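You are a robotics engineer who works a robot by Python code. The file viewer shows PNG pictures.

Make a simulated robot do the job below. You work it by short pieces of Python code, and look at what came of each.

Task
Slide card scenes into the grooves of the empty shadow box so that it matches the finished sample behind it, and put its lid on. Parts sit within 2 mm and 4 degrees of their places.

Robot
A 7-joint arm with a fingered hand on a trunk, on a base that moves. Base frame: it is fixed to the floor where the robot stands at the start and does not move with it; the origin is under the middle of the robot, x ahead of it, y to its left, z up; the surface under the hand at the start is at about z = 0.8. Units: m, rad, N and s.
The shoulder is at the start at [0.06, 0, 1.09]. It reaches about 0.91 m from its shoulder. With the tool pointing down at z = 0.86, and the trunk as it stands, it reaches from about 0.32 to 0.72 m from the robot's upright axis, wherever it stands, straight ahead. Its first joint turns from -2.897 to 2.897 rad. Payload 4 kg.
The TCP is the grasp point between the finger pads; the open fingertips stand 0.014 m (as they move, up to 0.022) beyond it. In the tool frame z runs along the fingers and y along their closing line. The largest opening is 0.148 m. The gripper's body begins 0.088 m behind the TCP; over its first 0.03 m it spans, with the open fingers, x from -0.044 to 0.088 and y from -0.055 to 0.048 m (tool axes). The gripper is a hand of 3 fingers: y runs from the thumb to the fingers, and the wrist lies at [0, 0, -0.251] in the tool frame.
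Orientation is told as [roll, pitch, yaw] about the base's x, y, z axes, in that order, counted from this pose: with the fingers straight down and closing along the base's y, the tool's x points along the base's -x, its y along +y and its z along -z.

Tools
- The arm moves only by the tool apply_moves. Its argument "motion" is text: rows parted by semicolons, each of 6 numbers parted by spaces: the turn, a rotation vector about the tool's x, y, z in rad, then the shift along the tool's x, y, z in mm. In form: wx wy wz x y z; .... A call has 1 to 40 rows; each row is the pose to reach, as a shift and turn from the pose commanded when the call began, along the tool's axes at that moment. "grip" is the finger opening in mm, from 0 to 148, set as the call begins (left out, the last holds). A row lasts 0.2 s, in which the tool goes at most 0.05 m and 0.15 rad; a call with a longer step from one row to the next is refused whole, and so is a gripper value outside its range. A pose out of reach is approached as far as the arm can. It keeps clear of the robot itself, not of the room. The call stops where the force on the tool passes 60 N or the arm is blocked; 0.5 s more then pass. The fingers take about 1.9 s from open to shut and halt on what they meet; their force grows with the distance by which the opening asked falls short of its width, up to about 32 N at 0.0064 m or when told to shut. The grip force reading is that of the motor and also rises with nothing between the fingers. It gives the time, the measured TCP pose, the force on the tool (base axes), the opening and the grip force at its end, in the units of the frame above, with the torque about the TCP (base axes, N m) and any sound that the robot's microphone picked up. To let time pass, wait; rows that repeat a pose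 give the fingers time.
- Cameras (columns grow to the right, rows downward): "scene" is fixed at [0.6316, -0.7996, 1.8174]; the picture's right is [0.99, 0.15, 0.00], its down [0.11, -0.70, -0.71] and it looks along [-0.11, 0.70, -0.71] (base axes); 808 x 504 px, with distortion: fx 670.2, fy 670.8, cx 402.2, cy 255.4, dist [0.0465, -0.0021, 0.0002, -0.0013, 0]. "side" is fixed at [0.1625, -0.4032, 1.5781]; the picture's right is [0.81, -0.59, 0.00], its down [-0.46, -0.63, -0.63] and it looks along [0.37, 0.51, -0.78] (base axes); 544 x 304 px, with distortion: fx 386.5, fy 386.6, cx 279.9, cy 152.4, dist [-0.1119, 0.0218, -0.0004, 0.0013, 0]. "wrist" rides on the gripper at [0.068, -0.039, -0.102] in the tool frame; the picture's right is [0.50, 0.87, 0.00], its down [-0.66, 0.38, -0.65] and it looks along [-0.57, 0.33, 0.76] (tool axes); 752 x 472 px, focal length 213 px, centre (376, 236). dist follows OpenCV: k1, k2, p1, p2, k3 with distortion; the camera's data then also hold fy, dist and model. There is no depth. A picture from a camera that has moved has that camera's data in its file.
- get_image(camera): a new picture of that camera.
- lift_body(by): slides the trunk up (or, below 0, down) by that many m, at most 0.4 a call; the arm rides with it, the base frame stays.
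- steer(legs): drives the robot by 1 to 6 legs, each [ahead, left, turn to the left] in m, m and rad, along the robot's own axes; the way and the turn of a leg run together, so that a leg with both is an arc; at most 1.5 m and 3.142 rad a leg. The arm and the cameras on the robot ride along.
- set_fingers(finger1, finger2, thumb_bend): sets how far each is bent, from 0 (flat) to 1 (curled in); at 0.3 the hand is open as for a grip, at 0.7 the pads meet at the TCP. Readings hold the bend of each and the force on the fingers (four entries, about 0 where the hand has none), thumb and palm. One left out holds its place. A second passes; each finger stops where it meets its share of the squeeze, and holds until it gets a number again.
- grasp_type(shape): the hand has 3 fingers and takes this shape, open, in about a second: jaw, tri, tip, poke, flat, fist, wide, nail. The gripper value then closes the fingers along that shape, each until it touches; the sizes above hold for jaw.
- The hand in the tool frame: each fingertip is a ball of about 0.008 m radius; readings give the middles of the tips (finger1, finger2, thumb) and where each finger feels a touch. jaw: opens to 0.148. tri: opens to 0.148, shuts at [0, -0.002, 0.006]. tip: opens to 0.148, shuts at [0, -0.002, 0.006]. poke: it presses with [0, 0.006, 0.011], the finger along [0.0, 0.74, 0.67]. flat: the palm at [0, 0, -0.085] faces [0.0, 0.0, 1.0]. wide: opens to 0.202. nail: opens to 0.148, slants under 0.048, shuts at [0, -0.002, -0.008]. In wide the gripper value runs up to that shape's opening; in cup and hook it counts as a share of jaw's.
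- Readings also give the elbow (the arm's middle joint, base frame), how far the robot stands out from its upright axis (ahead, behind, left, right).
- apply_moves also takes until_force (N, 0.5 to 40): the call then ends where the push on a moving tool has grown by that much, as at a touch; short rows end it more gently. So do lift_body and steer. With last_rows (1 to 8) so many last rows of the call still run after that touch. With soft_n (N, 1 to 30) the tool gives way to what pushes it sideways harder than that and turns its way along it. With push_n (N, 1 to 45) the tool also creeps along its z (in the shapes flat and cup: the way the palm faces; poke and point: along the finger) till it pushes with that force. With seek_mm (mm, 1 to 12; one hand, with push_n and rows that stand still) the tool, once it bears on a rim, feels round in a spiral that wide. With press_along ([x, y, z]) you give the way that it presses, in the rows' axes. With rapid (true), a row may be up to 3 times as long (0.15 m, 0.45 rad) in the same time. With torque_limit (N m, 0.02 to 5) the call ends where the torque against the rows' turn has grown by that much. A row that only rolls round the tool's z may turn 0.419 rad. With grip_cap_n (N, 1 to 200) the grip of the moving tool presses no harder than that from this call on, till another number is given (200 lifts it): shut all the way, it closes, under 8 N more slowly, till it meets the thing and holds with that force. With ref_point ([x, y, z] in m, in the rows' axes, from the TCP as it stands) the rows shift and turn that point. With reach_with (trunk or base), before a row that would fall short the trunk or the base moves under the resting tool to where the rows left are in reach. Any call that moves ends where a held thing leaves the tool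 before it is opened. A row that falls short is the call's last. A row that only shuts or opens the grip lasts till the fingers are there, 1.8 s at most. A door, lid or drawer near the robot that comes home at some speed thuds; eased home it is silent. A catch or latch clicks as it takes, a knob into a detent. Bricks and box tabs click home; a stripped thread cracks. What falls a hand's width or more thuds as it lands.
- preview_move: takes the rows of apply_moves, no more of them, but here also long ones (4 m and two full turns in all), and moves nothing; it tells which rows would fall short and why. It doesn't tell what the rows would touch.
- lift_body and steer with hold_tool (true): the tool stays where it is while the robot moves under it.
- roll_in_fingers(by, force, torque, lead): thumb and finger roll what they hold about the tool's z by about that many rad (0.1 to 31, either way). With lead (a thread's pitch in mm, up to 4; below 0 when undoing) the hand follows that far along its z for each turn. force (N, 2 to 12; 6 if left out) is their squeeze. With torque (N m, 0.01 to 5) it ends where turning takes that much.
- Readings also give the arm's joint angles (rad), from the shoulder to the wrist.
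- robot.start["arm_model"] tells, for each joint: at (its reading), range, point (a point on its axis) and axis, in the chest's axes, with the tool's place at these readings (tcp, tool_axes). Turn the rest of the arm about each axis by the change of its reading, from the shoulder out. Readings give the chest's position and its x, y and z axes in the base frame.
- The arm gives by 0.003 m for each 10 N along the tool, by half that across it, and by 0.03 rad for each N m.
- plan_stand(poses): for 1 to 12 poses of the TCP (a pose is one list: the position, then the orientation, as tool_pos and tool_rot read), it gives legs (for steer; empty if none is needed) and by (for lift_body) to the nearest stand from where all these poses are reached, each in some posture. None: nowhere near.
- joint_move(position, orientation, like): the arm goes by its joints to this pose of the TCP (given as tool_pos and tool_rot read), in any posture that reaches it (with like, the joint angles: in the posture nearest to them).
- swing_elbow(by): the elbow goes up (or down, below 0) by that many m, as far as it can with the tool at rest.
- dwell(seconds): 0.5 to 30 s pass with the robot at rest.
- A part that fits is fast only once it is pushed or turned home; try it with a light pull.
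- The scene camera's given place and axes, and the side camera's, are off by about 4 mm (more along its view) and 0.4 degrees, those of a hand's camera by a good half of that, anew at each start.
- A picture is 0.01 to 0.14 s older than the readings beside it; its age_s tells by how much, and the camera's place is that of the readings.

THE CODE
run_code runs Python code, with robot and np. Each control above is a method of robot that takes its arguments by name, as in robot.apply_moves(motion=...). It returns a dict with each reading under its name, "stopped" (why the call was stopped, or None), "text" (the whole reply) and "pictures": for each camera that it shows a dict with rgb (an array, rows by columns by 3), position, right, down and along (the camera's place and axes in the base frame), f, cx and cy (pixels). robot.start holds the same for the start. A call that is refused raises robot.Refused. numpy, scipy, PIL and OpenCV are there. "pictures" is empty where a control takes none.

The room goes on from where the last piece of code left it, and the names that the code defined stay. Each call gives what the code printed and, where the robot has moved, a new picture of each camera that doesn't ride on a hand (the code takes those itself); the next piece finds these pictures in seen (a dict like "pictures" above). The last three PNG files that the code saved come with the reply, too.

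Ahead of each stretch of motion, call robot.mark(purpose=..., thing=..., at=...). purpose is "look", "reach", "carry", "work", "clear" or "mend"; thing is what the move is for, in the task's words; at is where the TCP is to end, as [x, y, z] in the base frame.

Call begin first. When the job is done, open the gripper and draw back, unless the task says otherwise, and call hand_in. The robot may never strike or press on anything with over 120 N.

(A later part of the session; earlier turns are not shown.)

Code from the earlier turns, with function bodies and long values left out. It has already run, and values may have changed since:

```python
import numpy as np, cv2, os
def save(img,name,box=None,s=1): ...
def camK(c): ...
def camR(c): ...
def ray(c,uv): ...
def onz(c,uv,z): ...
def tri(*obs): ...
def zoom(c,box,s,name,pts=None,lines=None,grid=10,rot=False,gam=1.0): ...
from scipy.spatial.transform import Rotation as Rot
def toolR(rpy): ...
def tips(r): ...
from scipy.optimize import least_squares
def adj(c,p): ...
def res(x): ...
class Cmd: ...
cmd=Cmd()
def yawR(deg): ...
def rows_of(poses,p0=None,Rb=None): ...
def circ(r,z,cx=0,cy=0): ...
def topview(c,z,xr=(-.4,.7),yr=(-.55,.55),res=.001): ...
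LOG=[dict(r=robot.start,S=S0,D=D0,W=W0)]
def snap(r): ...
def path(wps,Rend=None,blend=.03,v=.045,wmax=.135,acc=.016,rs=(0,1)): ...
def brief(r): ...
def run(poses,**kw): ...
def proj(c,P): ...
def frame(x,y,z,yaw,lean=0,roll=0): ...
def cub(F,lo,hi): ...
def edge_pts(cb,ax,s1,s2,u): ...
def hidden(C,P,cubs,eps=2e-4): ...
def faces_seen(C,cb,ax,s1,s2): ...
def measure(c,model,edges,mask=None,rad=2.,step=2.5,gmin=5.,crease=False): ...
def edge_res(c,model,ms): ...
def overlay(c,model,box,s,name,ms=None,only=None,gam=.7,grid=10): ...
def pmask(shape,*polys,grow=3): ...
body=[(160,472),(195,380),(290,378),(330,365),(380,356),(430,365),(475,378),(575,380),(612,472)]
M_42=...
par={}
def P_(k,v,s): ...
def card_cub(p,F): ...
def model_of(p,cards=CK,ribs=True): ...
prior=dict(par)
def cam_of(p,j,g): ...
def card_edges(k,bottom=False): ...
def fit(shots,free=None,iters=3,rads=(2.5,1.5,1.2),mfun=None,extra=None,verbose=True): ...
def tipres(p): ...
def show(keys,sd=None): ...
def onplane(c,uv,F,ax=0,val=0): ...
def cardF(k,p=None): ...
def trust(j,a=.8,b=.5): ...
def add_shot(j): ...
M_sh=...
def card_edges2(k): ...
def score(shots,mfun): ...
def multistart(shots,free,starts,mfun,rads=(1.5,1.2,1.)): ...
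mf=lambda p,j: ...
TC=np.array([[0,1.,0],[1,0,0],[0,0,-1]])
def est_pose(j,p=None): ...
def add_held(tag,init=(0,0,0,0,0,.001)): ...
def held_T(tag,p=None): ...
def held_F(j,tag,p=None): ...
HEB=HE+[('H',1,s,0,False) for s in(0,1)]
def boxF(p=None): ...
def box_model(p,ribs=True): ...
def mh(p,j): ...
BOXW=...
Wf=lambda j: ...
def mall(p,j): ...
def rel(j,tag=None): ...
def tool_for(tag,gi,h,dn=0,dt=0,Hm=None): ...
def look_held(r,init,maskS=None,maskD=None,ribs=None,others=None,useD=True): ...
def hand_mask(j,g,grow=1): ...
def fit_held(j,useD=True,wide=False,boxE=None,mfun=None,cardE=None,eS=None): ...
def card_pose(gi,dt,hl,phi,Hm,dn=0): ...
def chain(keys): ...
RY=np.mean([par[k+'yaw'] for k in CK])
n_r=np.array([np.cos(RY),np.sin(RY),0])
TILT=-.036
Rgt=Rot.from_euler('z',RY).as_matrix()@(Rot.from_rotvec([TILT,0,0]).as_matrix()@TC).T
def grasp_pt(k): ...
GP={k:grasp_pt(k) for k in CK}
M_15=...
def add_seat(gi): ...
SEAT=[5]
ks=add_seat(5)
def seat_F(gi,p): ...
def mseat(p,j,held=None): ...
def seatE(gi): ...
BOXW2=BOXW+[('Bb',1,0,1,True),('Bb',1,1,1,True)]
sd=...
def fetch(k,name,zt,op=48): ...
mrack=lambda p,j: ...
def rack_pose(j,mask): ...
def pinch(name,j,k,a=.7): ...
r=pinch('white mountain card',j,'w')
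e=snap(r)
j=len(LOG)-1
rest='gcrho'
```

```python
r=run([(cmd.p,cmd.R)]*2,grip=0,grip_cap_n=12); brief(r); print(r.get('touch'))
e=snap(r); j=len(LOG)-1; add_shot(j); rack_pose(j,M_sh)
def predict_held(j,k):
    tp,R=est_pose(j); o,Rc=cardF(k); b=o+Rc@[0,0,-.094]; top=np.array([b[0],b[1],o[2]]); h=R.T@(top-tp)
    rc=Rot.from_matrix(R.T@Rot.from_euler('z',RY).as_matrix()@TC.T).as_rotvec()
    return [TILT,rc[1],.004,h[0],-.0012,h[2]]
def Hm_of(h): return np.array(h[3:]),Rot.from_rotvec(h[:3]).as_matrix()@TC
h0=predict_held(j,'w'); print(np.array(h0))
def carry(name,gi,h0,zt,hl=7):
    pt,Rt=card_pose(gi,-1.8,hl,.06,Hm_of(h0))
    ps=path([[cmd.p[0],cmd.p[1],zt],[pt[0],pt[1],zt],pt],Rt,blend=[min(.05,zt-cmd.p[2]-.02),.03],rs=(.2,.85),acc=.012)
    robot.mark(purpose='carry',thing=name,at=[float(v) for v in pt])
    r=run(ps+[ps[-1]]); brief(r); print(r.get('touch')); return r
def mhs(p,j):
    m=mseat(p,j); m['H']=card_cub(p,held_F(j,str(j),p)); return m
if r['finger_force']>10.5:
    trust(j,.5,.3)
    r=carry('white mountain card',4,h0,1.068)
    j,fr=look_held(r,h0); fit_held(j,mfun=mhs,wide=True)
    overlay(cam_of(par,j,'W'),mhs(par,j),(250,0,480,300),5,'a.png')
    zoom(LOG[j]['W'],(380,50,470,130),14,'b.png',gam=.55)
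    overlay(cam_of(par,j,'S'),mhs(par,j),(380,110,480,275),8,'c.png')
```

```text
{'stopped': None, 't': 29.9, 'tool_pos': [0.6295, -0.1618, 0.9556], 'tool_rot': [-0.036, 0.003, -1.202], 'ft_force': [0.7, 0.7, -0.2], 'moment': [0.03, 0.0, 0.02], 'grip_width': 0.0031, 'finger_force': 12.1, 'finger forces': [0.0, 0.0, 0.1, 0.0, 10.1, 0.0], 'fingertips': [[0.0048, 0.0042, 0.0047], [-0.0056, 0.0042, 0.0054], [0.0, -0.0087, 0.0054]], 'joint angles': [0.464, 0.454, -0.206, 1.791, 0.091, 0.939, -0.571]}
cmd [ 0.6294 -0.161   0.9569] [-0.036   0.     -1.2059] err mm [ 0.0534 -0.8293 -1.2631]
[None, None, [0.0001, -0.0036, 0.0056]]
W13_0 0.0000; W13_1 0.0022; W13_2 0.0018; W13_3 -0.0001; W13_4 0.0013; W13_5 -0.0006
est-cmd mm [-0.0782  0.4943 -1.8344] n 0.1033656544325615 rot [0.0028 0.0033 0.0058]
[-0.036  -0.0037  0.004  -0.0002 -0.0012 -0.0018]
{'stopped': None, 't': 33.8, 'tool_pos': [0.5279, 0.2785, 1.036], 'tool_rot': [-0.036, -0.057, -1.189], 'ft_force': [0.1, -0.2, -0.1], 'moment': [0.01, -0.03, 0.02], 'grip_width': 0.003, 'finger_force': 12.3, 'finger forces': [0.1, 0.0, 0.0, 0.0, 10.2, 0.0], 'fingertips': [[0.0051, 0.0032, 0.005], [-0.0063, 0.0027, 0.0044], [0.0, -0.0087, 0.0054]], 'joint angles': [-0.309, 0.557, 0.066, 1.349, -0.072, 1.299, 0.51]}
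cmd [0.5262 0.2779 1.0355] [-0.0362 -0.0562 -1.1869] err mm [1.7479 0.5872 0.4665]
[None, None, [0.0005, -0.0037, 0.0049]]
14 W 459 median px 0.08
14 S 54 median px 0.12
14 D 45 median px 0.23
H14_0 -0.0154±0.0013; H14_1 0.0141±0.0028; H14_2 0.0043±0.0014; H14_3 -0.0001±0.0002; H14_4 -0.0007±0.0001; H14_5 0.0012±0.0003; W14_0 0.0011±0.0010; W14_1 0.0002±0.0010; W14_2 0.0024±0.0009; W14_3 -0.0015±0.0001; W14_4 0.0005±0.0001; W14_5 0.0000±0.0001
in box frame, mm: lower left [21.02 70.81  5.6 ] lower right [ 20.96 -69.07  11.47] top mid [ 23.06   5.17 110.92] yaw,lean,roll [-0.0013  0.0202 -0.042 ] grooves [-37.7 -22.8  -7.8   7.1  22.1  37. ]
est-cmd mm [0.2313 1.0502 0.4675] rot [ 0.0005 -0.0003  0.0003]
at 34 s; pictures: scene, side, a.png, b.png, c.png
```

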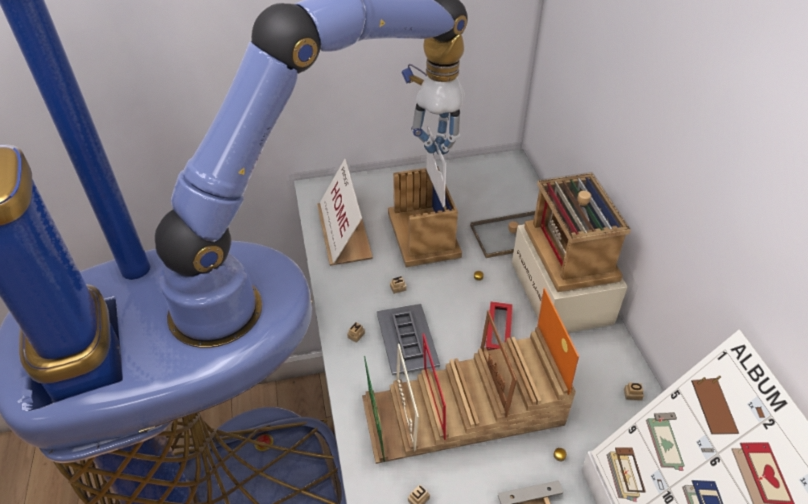

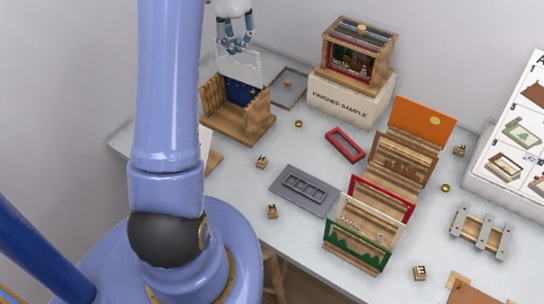

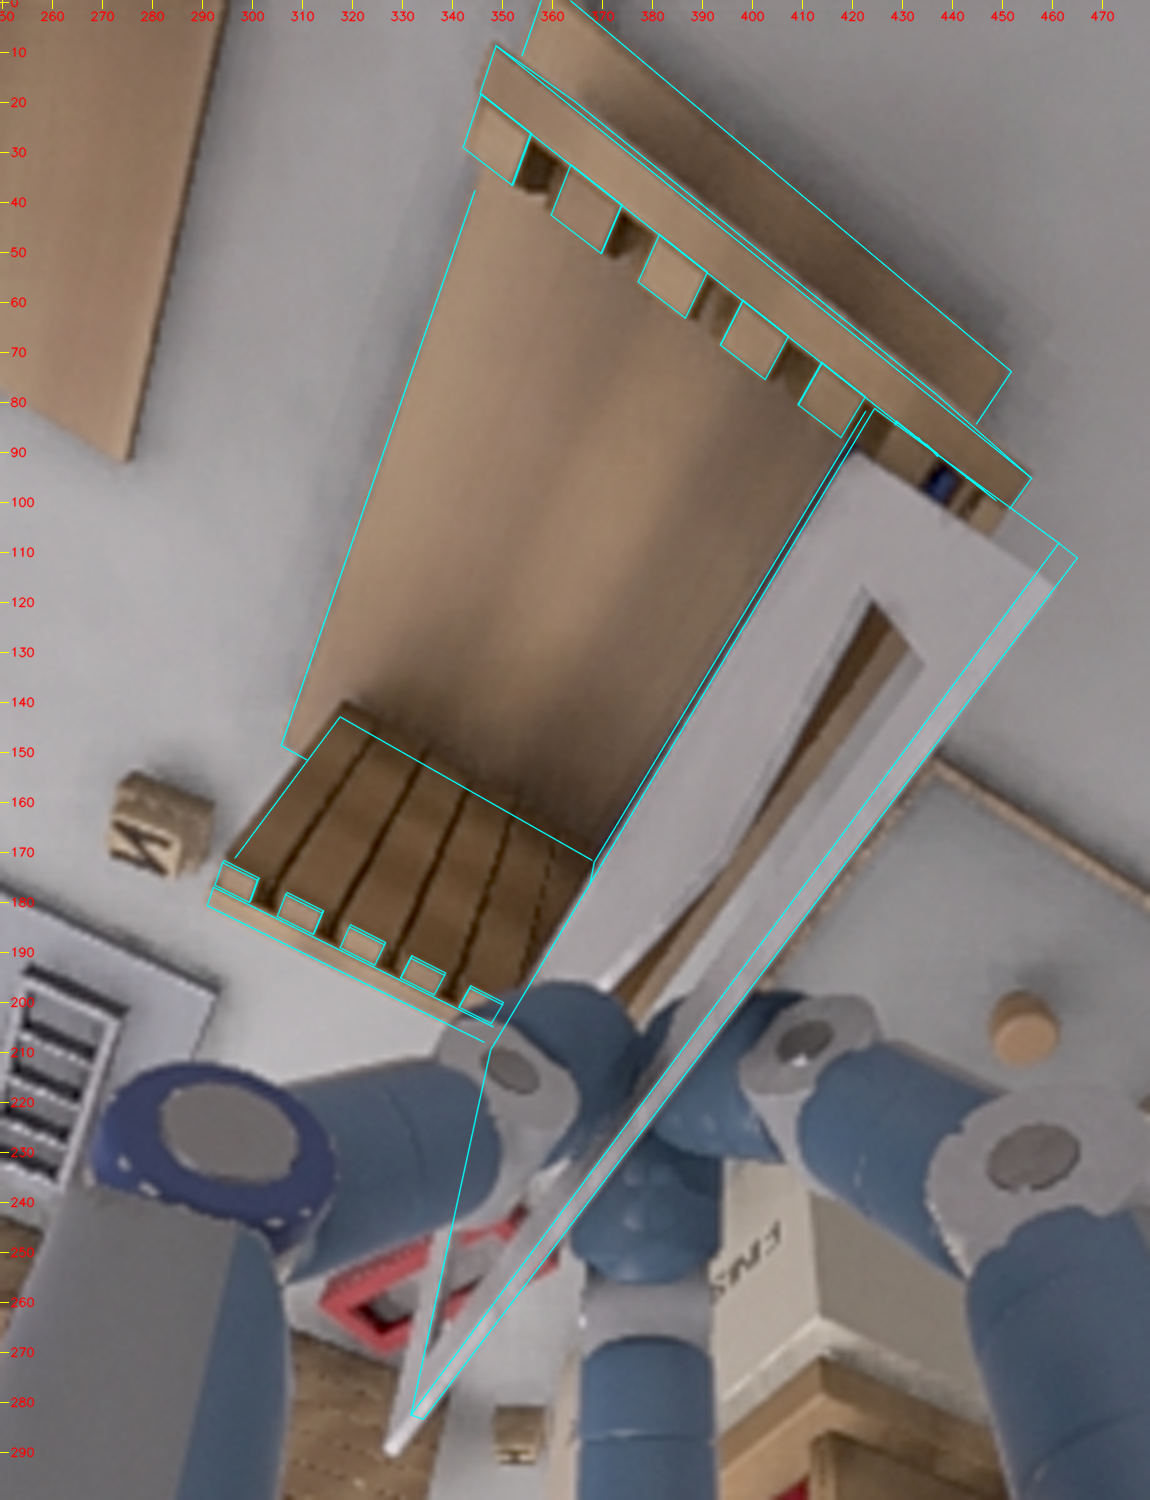

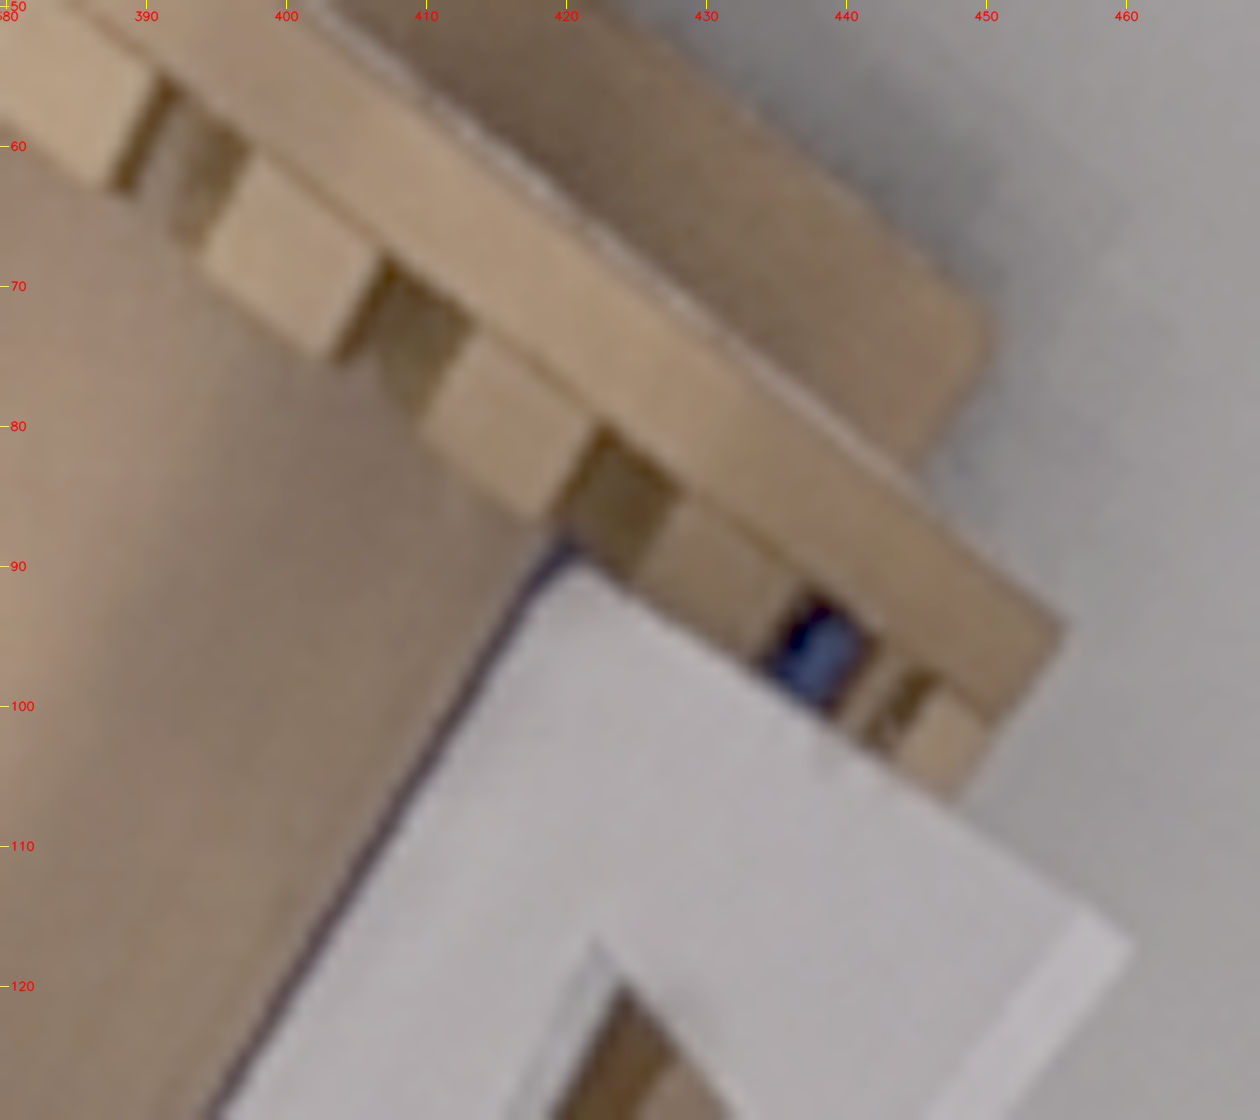

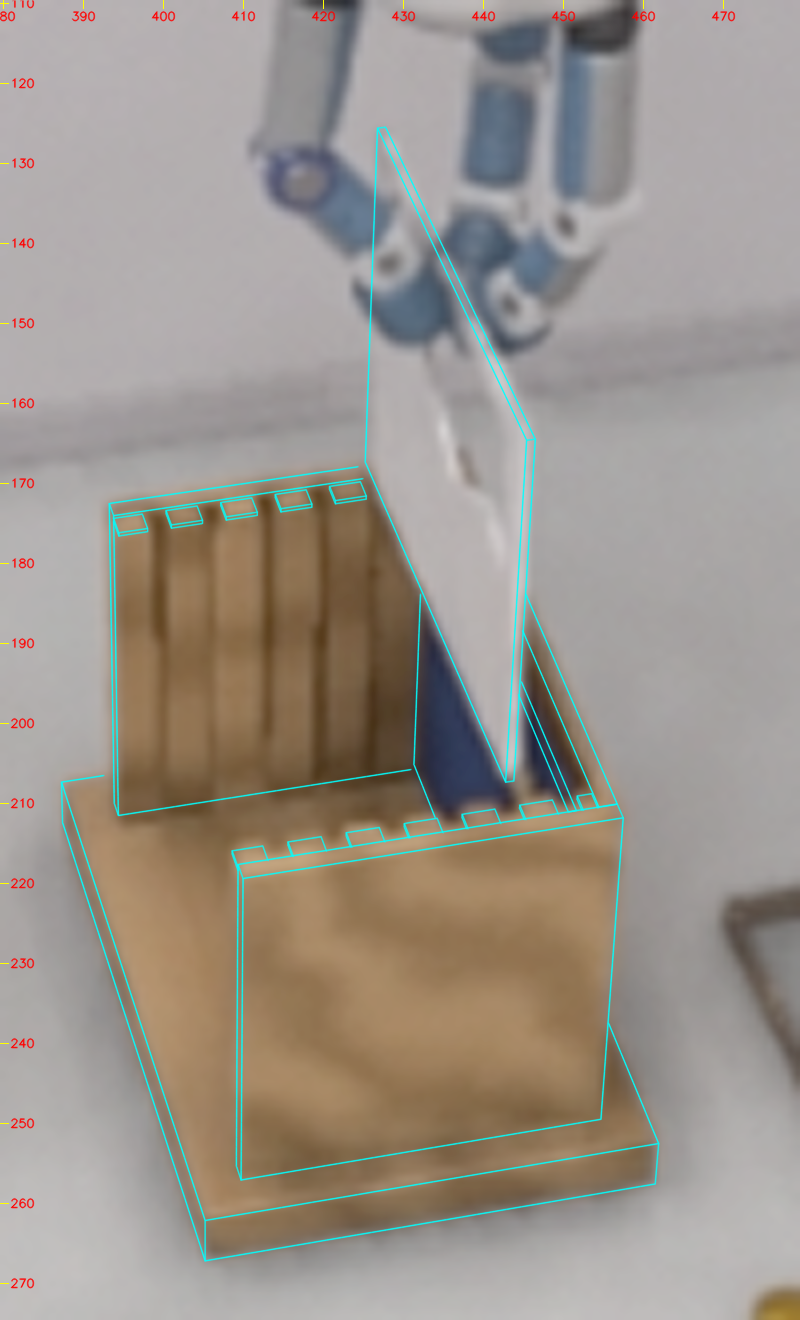

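```python
def init_corners(j,nb,nt,ft):
    """nb: near lower corner (front face), nt: near top corner (back face), ft: far top corner (middle)"""
    fr=['H%d_%d'%(j,i) for i in range(6)]; c=cam_of(par,j,'W'); w_,t_,h_=par['cw']/2,par['ct']/2,par['ch']
    def rf(x):
        p=dict(par); p.update(zip(fr,x)); o,R=held_F(j,str(j),p)
        P=np.array([[-t_,w_,-h_],[t_,w_,0],[0,-w_,0]])@R.T+o
        return np.r_[((proj(c,P)-[nb,nt,ft])/.4).ravel(),(x-[prior[k] for k in fr])/[.04,.01,.01,.003,.001,.002]]
    s=least_squares(rf,[prior[k] for k in fr],x_scale=.001); par.update(zip(fr,s.x)); print('corner fit',s.x,s.fun.round(1))
def refit(j,mfun,cardE=None,useD=True):
    fr=['H%d_%d'%(j,i) for i in range(6)]; cardE=cardE or HEB
    hs=[(j,'W',BOXW+cardE,M_sh),(j,'S',cardE,hand_mask(j,'S'))]+([(j,'D',cardE,hand_mask(j,'D'))] if useD else [])
    MS,sd=fit(hs,free=fr+Wf(j),rads=(1.5,1.2,1.),mfun=mfun); show(fr+Wf(j),sd); rel(j)
    p,R=est_pose(j); print('est-cmd mm',(p-cmd.p)*1000,'rot',Rot.from_matrix(R@cmd.R.T).as_rotvec()); return MS
init_corners(j,(420,89.7),(460.6,117),(327.8,290.3)); rel(j)
MS=refit(j,mhs)
overlay(cam_of(par,j,'W'),mhs(par,j),(250,0,480,300),5,'a.png')
overlay(cam_of(par,j,'D'),mhs(par,j),(190,20,290,150),9,'b.png')
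overlay(cam_of(par,j,'S'),mhs(par,j),(380,110,480,275),8,'c.png')
```

```text
corner fit [-0.023  -0.019   0.0143 -0.0026 -0.002  -0.0026] [ 0.3 -0.3 -0.2  0.1  0.4  0.1  0.3 -1.5  1.  -0.8 -0.8 -0.4]
in box frame, mm: lower left [21.24 64.94  7.47] lower right [ 19.89 -74.65  18.  ] top mid [ 21.86   2.84 114.93] yaw,lean,roll [-0.0106  0.0118 -0.0753] grooves [-37.7 -22.8  -7.8   7.1  22.1  37. ]
14 W 481 median px 0.07
14 S 53 median px 0.11
14 D 57 median px 0.14
H14_0 -0.0173±0.0012; H14_1 -0.0198±0.0020; H14_2 0.0196±0.0011; H14_3 -0.0026±0.0001; H14_4 -0.0018±0.0001; H14_5 -0.0013±0.0003; W14_0 0.0014±0.0010; W14_1 0.0021±0.0010; W14_2 0.0031±0.0008; W14_3 -0.0012±0.0001; W14_4 0.0004±0.0001; W14_5 -0.0002±0.0001
in box frame, mm: lower left [21.22 64.8   5.92] lower right [ 19.27 -74.79  16.44] top mid [ 22.3    2.68 113.37] yaw,lean,roll [-0.0154  0.0189 -0.0753] grooves [-37.7 -22.8  -7.8   7.1  22.1  37. ]
est-cmd mm [0.5129 0.9939 0.2426] rot [0.0008 0.0016 0.0011]
at 34 s; pictures: a.png, b.png, c.png
```

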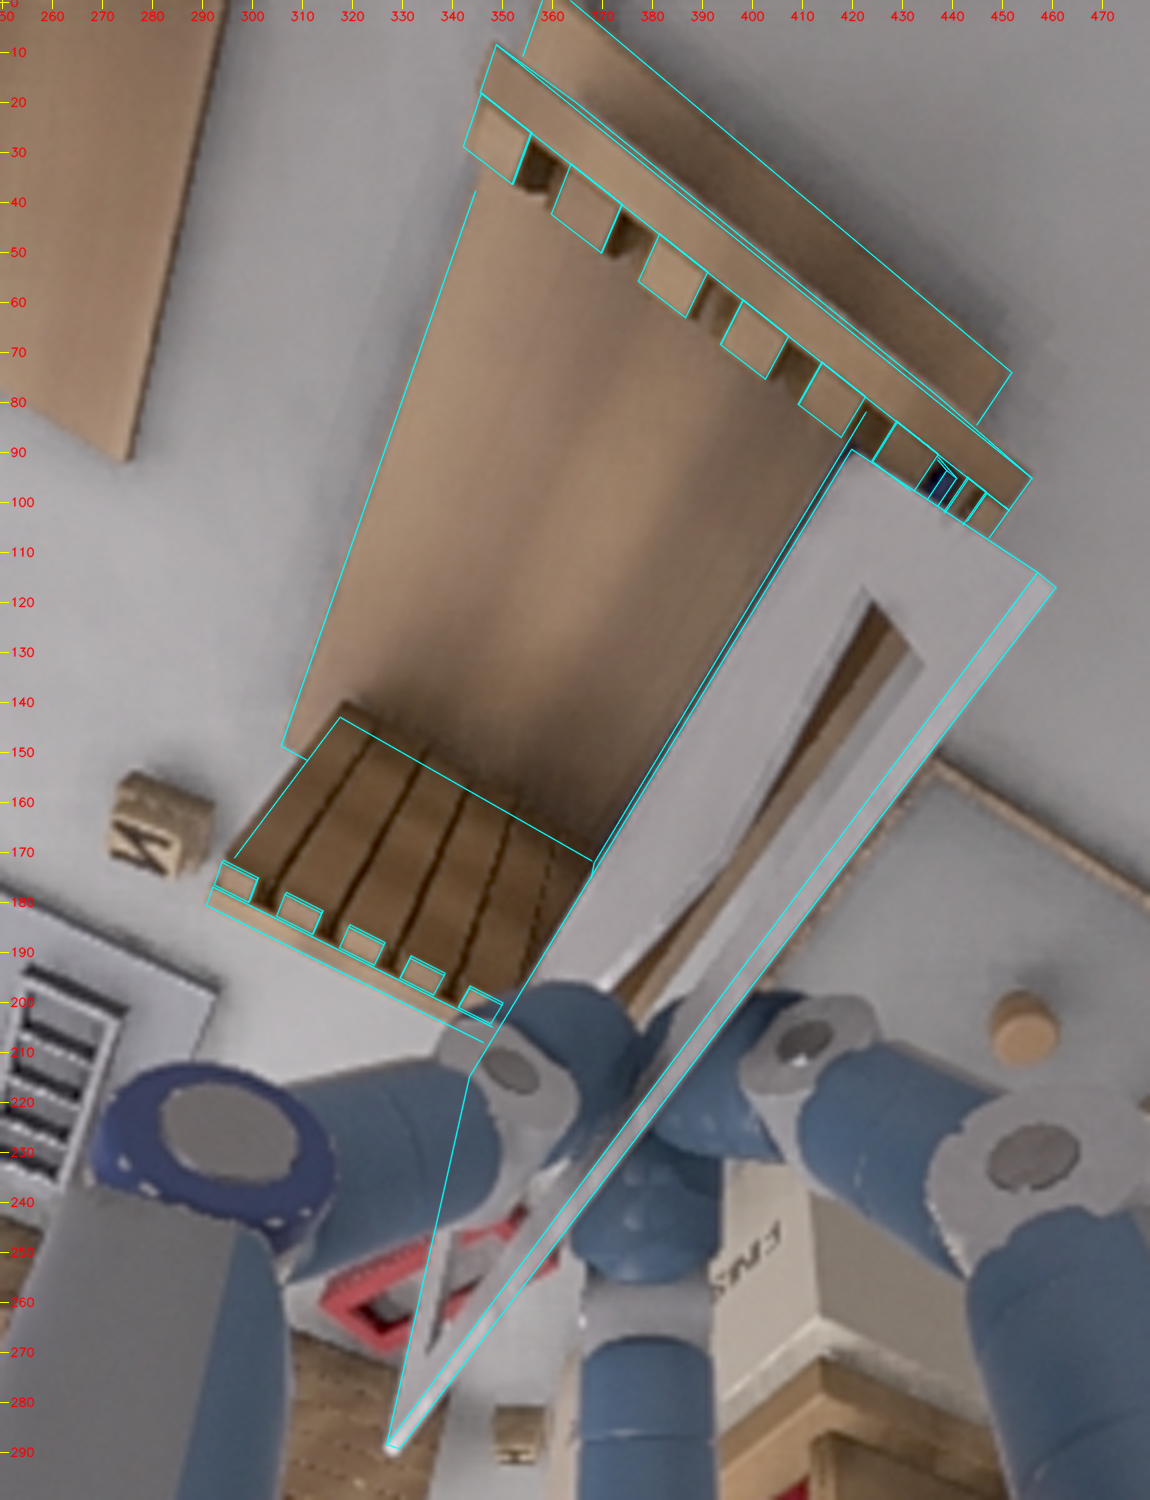

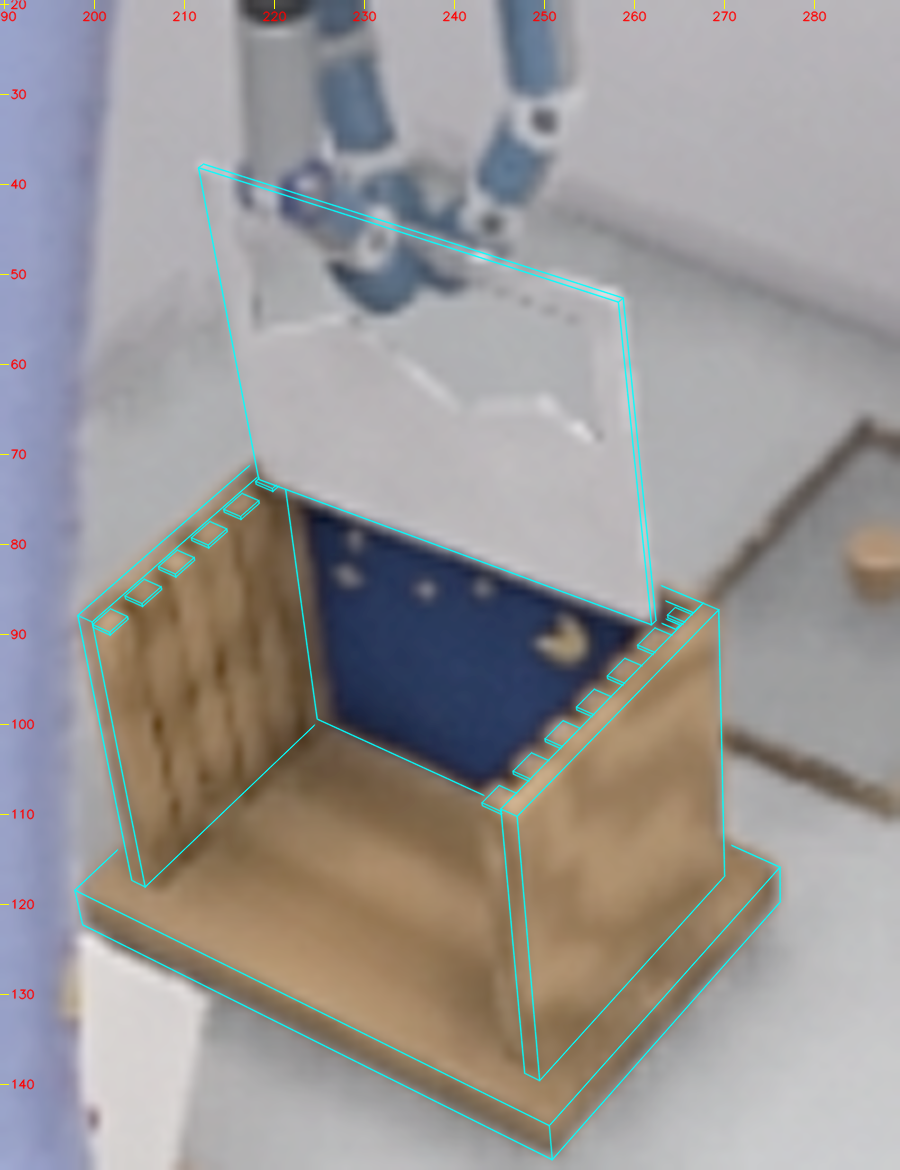

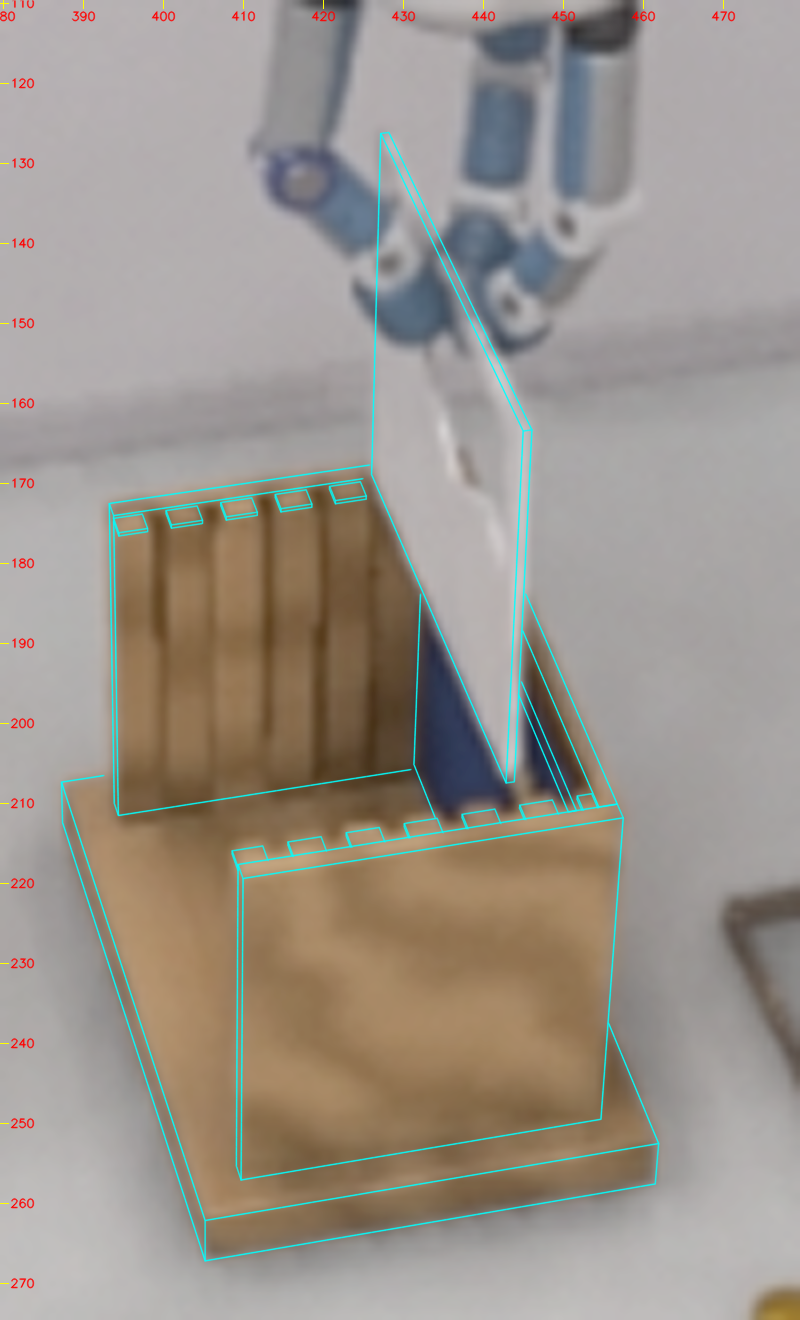

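```python
def insert(name,gi,j,zend=.9418):
    trust(j,.6,.5); Hm=held_T(str(j))
    K=[((-1.8,2.5,.06),3),((-1.8,-3,.06),3),((1.4,-5.3,.06),2),((1.4,-10.5,.05),3),((0,-22,0),3)]
    keys=[(card_pose(gi,*k,Hm),n) for k,n in K]; pe=keys[-1][0][0].copy(); pe[2]=zend
    keys+=[((pe+[0,0,.003],keys[-1][0][1]),12),((pe,keys[-1][0][1]),1)]
    ps=chain(keys)
    robot.mark(purpose='carry',thing=name,at=[float(v) for v in pe])
    r=run(ps,until_force=3.5); brief(r); return r
r=insert('white mountain card',4,j)
e=snap(r); j=len(LOG)-1; add_shot(j)
zoom(e['W'],(220,0,520,300),4.5,'a.png',gam=.6,grid=20)
zoom(e['S'],(380,130,480,275),9,'c.png',gam=.7)
```

```text
{'stopped': None, 't': 39.6, 'tool_pos': [0.5282, 0.2758, 0.9401], 'tool_rot': [-0.02, 0.013, -1.171], 'ft_force': [0.0, 3.4, 2.1], 'moment': [0.04, -0.02, 0.0], 'grip_width': 0.003, 'finger_force': 12.1, 'finger forces': [0.0, 0.0, 0.1, 0.0, 9.9, 0.1], 'fingertips': [[0.0053, 0.0044, 0.0054], [-0.0063, 0.0027, 0.0044], [0.0, -0.0087, 0.0054]], 'joint angles': [-0.262, 0.62, 0.08, 1.55, -0.03, 0.986, 0.45]}
cmd [0.5274 0.2764 0.9418] [-0.0171  0.02   -1.1715] err mm [ 0.8194 -0.6468 -1.7   ]
at 40 s; pictures: scene, side, a.png, c.png
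```

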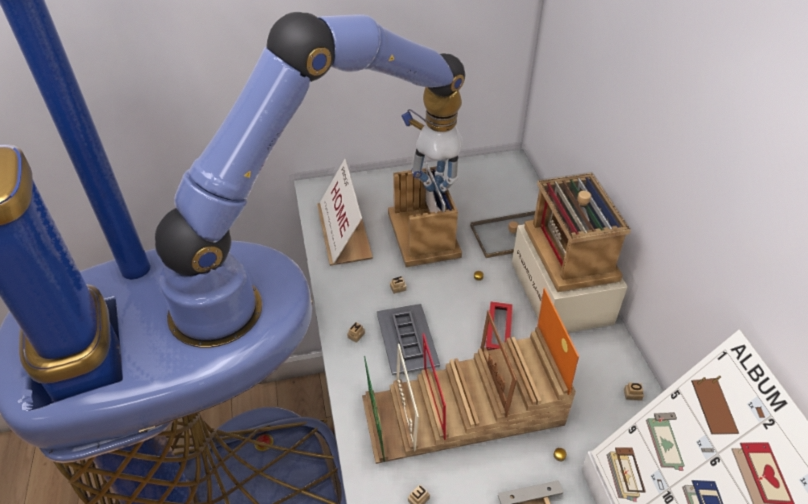

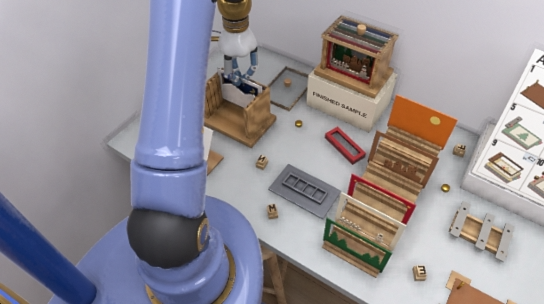

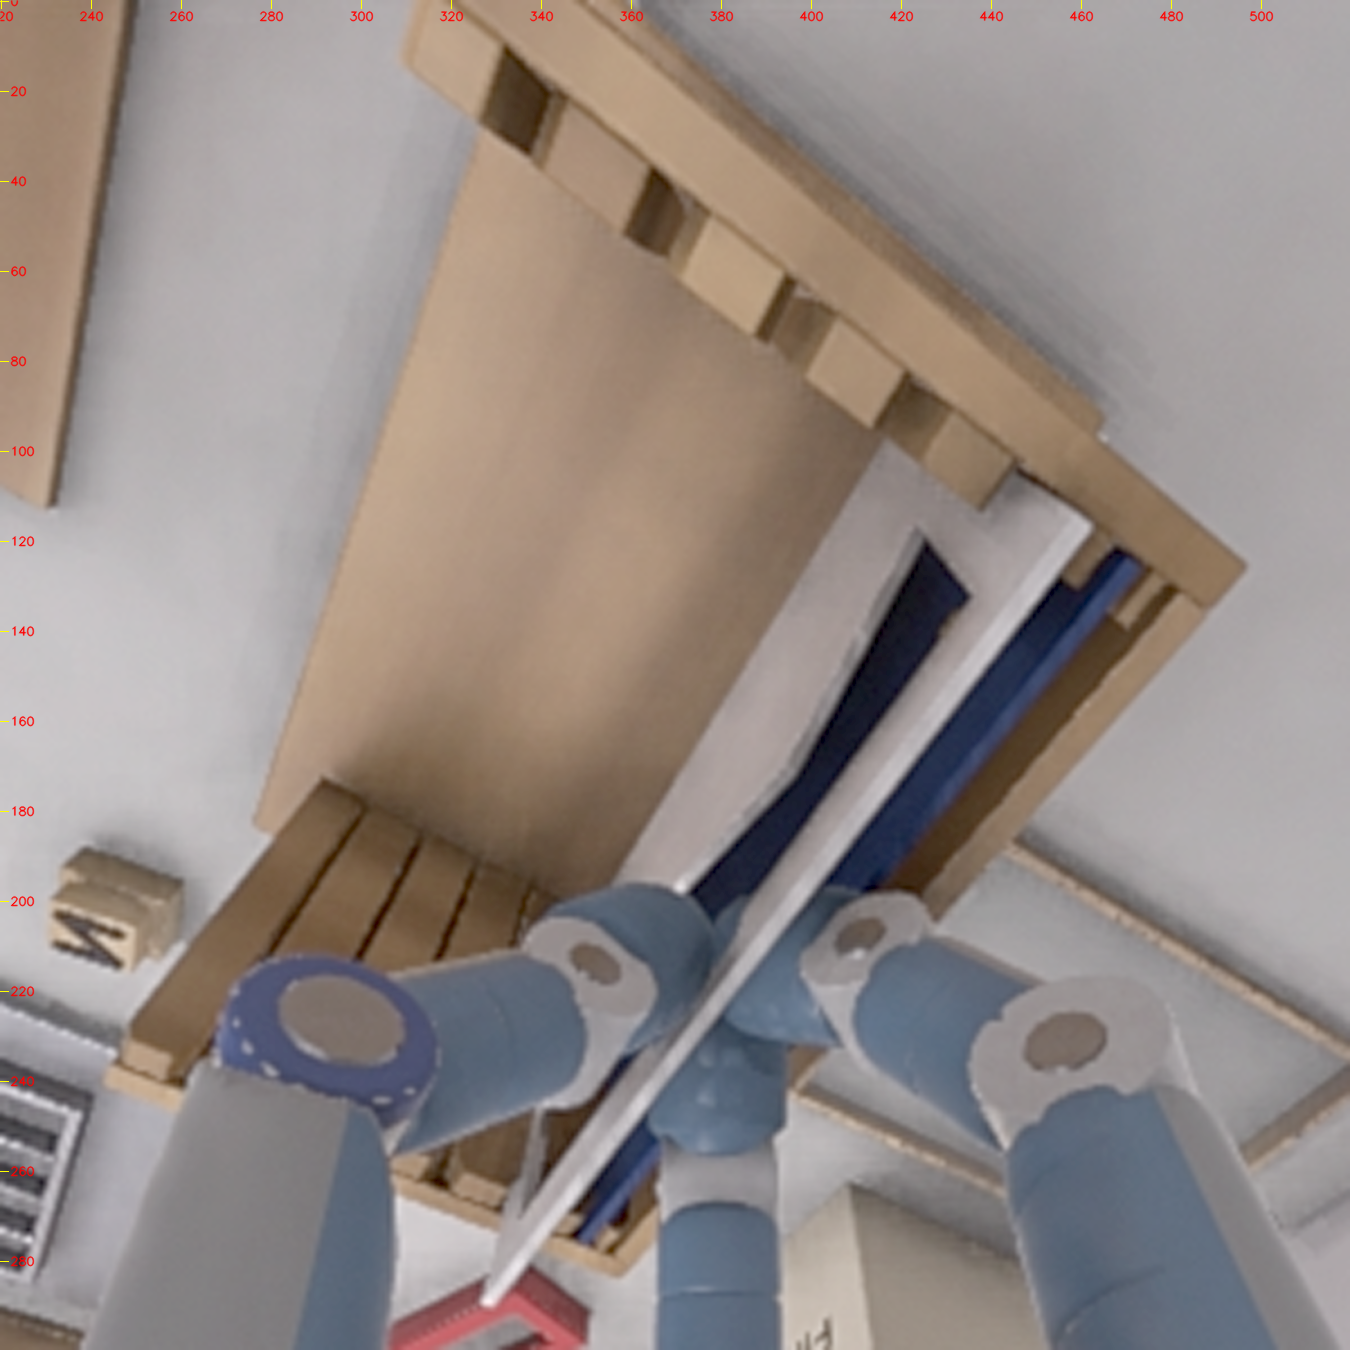

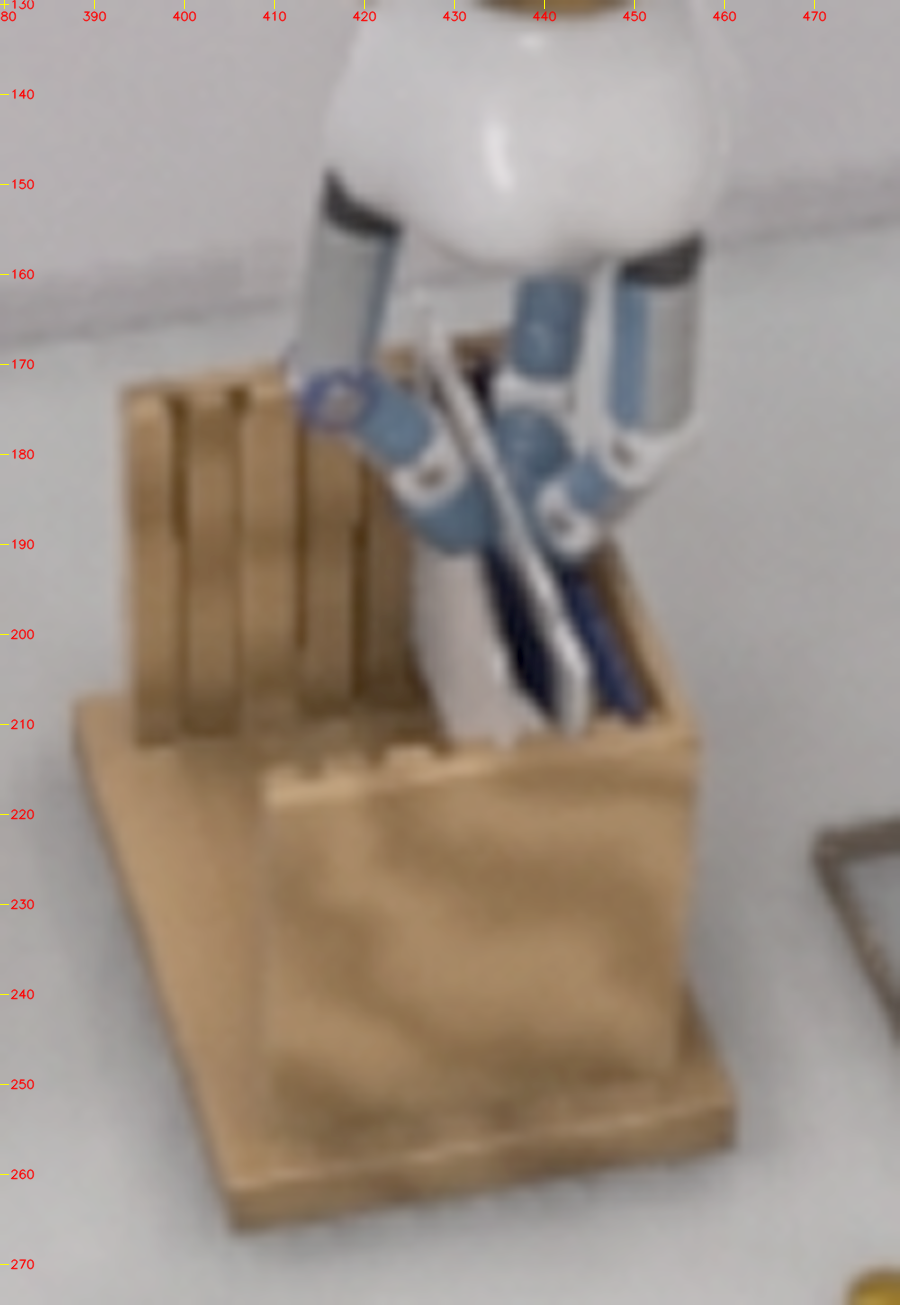

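```python
def release(name,gi):
    robot.mark(purpose='clear',thing=name,at=[float(v) for v in cmd.p])
    r=run([(cmd.p,cmd.R)],grip=14); brief(r)
    e=snap(r); j=len(LOG)-1; add_shot(j); ks=add_seat(gi); SEAT.append(gi); par[ks[2]]=prior[ks[2]]=-.0015
    MS,sd,s=multistart([(j,'W',BOXW,M_15)],Wf(j),[{Wf(j)[4]:a,Wf(j)[3]:b,Wf(j)[5]:c_} for a in(-.001,0,.001) for b in(-.001,0,.001) for c_ in(0,.001)],mseat,rads=(2.5,1.5,1.)); show(Wf(j))
    MS,sd,s=multistart([(j,'W',seatE(gi),M_15),(j,'D',seatE(gi),hand_mask(j,'D',3)),(j,'S',seatE(gi),hand_mask(j,'S',3))],ks,[{ks[2]:a} for a in(-.002,0,.002)],mseat,rads=(2.,1.5,1.)); show(ks,sd)
    overlay(cam_of(par,j,'W'),mseat(par,j),(220,0,520,300),4.5,'a.png',grid=20)
    zoom(e['D'],(190,40,290,150),10,'b.png',gam=.7)
    return r,j
r,j=release('white mountain card',4)
```

```text
{'stopped': None, 't': 41.1, 'tool_pos': [0.5277, 0.2744, 0.9407], 'tool_rot': [-0.02, 0.013, -1.171], 'ft_force': [-0.4, 0.3, -0.1], 'moment': [0.0, -0.01, 0.01], 'grip_width': 0.0141, 'finger_force': 0.1, 'finger forces': [0.0, 0.1, 0.0, 0.1, 0.1, 0.0], 'fingertips': [[0.0109, 0.0069, 0.0053], [-0.0115, 0.0072, 0.0056], [-0.0004, -0.0139, 0.005]], 'joint angles': [-0.262, 0.618, 0.08, 1.553, -0.03, 0.986, 0.45]}
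cmd [0.5274 0.2764 0.9418] [-0.0171  0.02   -1.1715] err mm [ 0.3194 -2.0468 -1.1   ]
W16_0 0.0026; W16_1 -0.0025; W16_2 0.0009; W16_3 -0.0007; W16_4 -0.0009; W16_5 0.0007
T4_0 -0.0008±0.0002; T4_1 0.0000±0.0010; T4_2 0.0033±0.0005; T4_3 -0.0016±0.0018; T4_4 -0.0027±0.0014; T4_5 -0.0028±0.0044
at 41 s; pictures: scene, side, a.png, b.png
```

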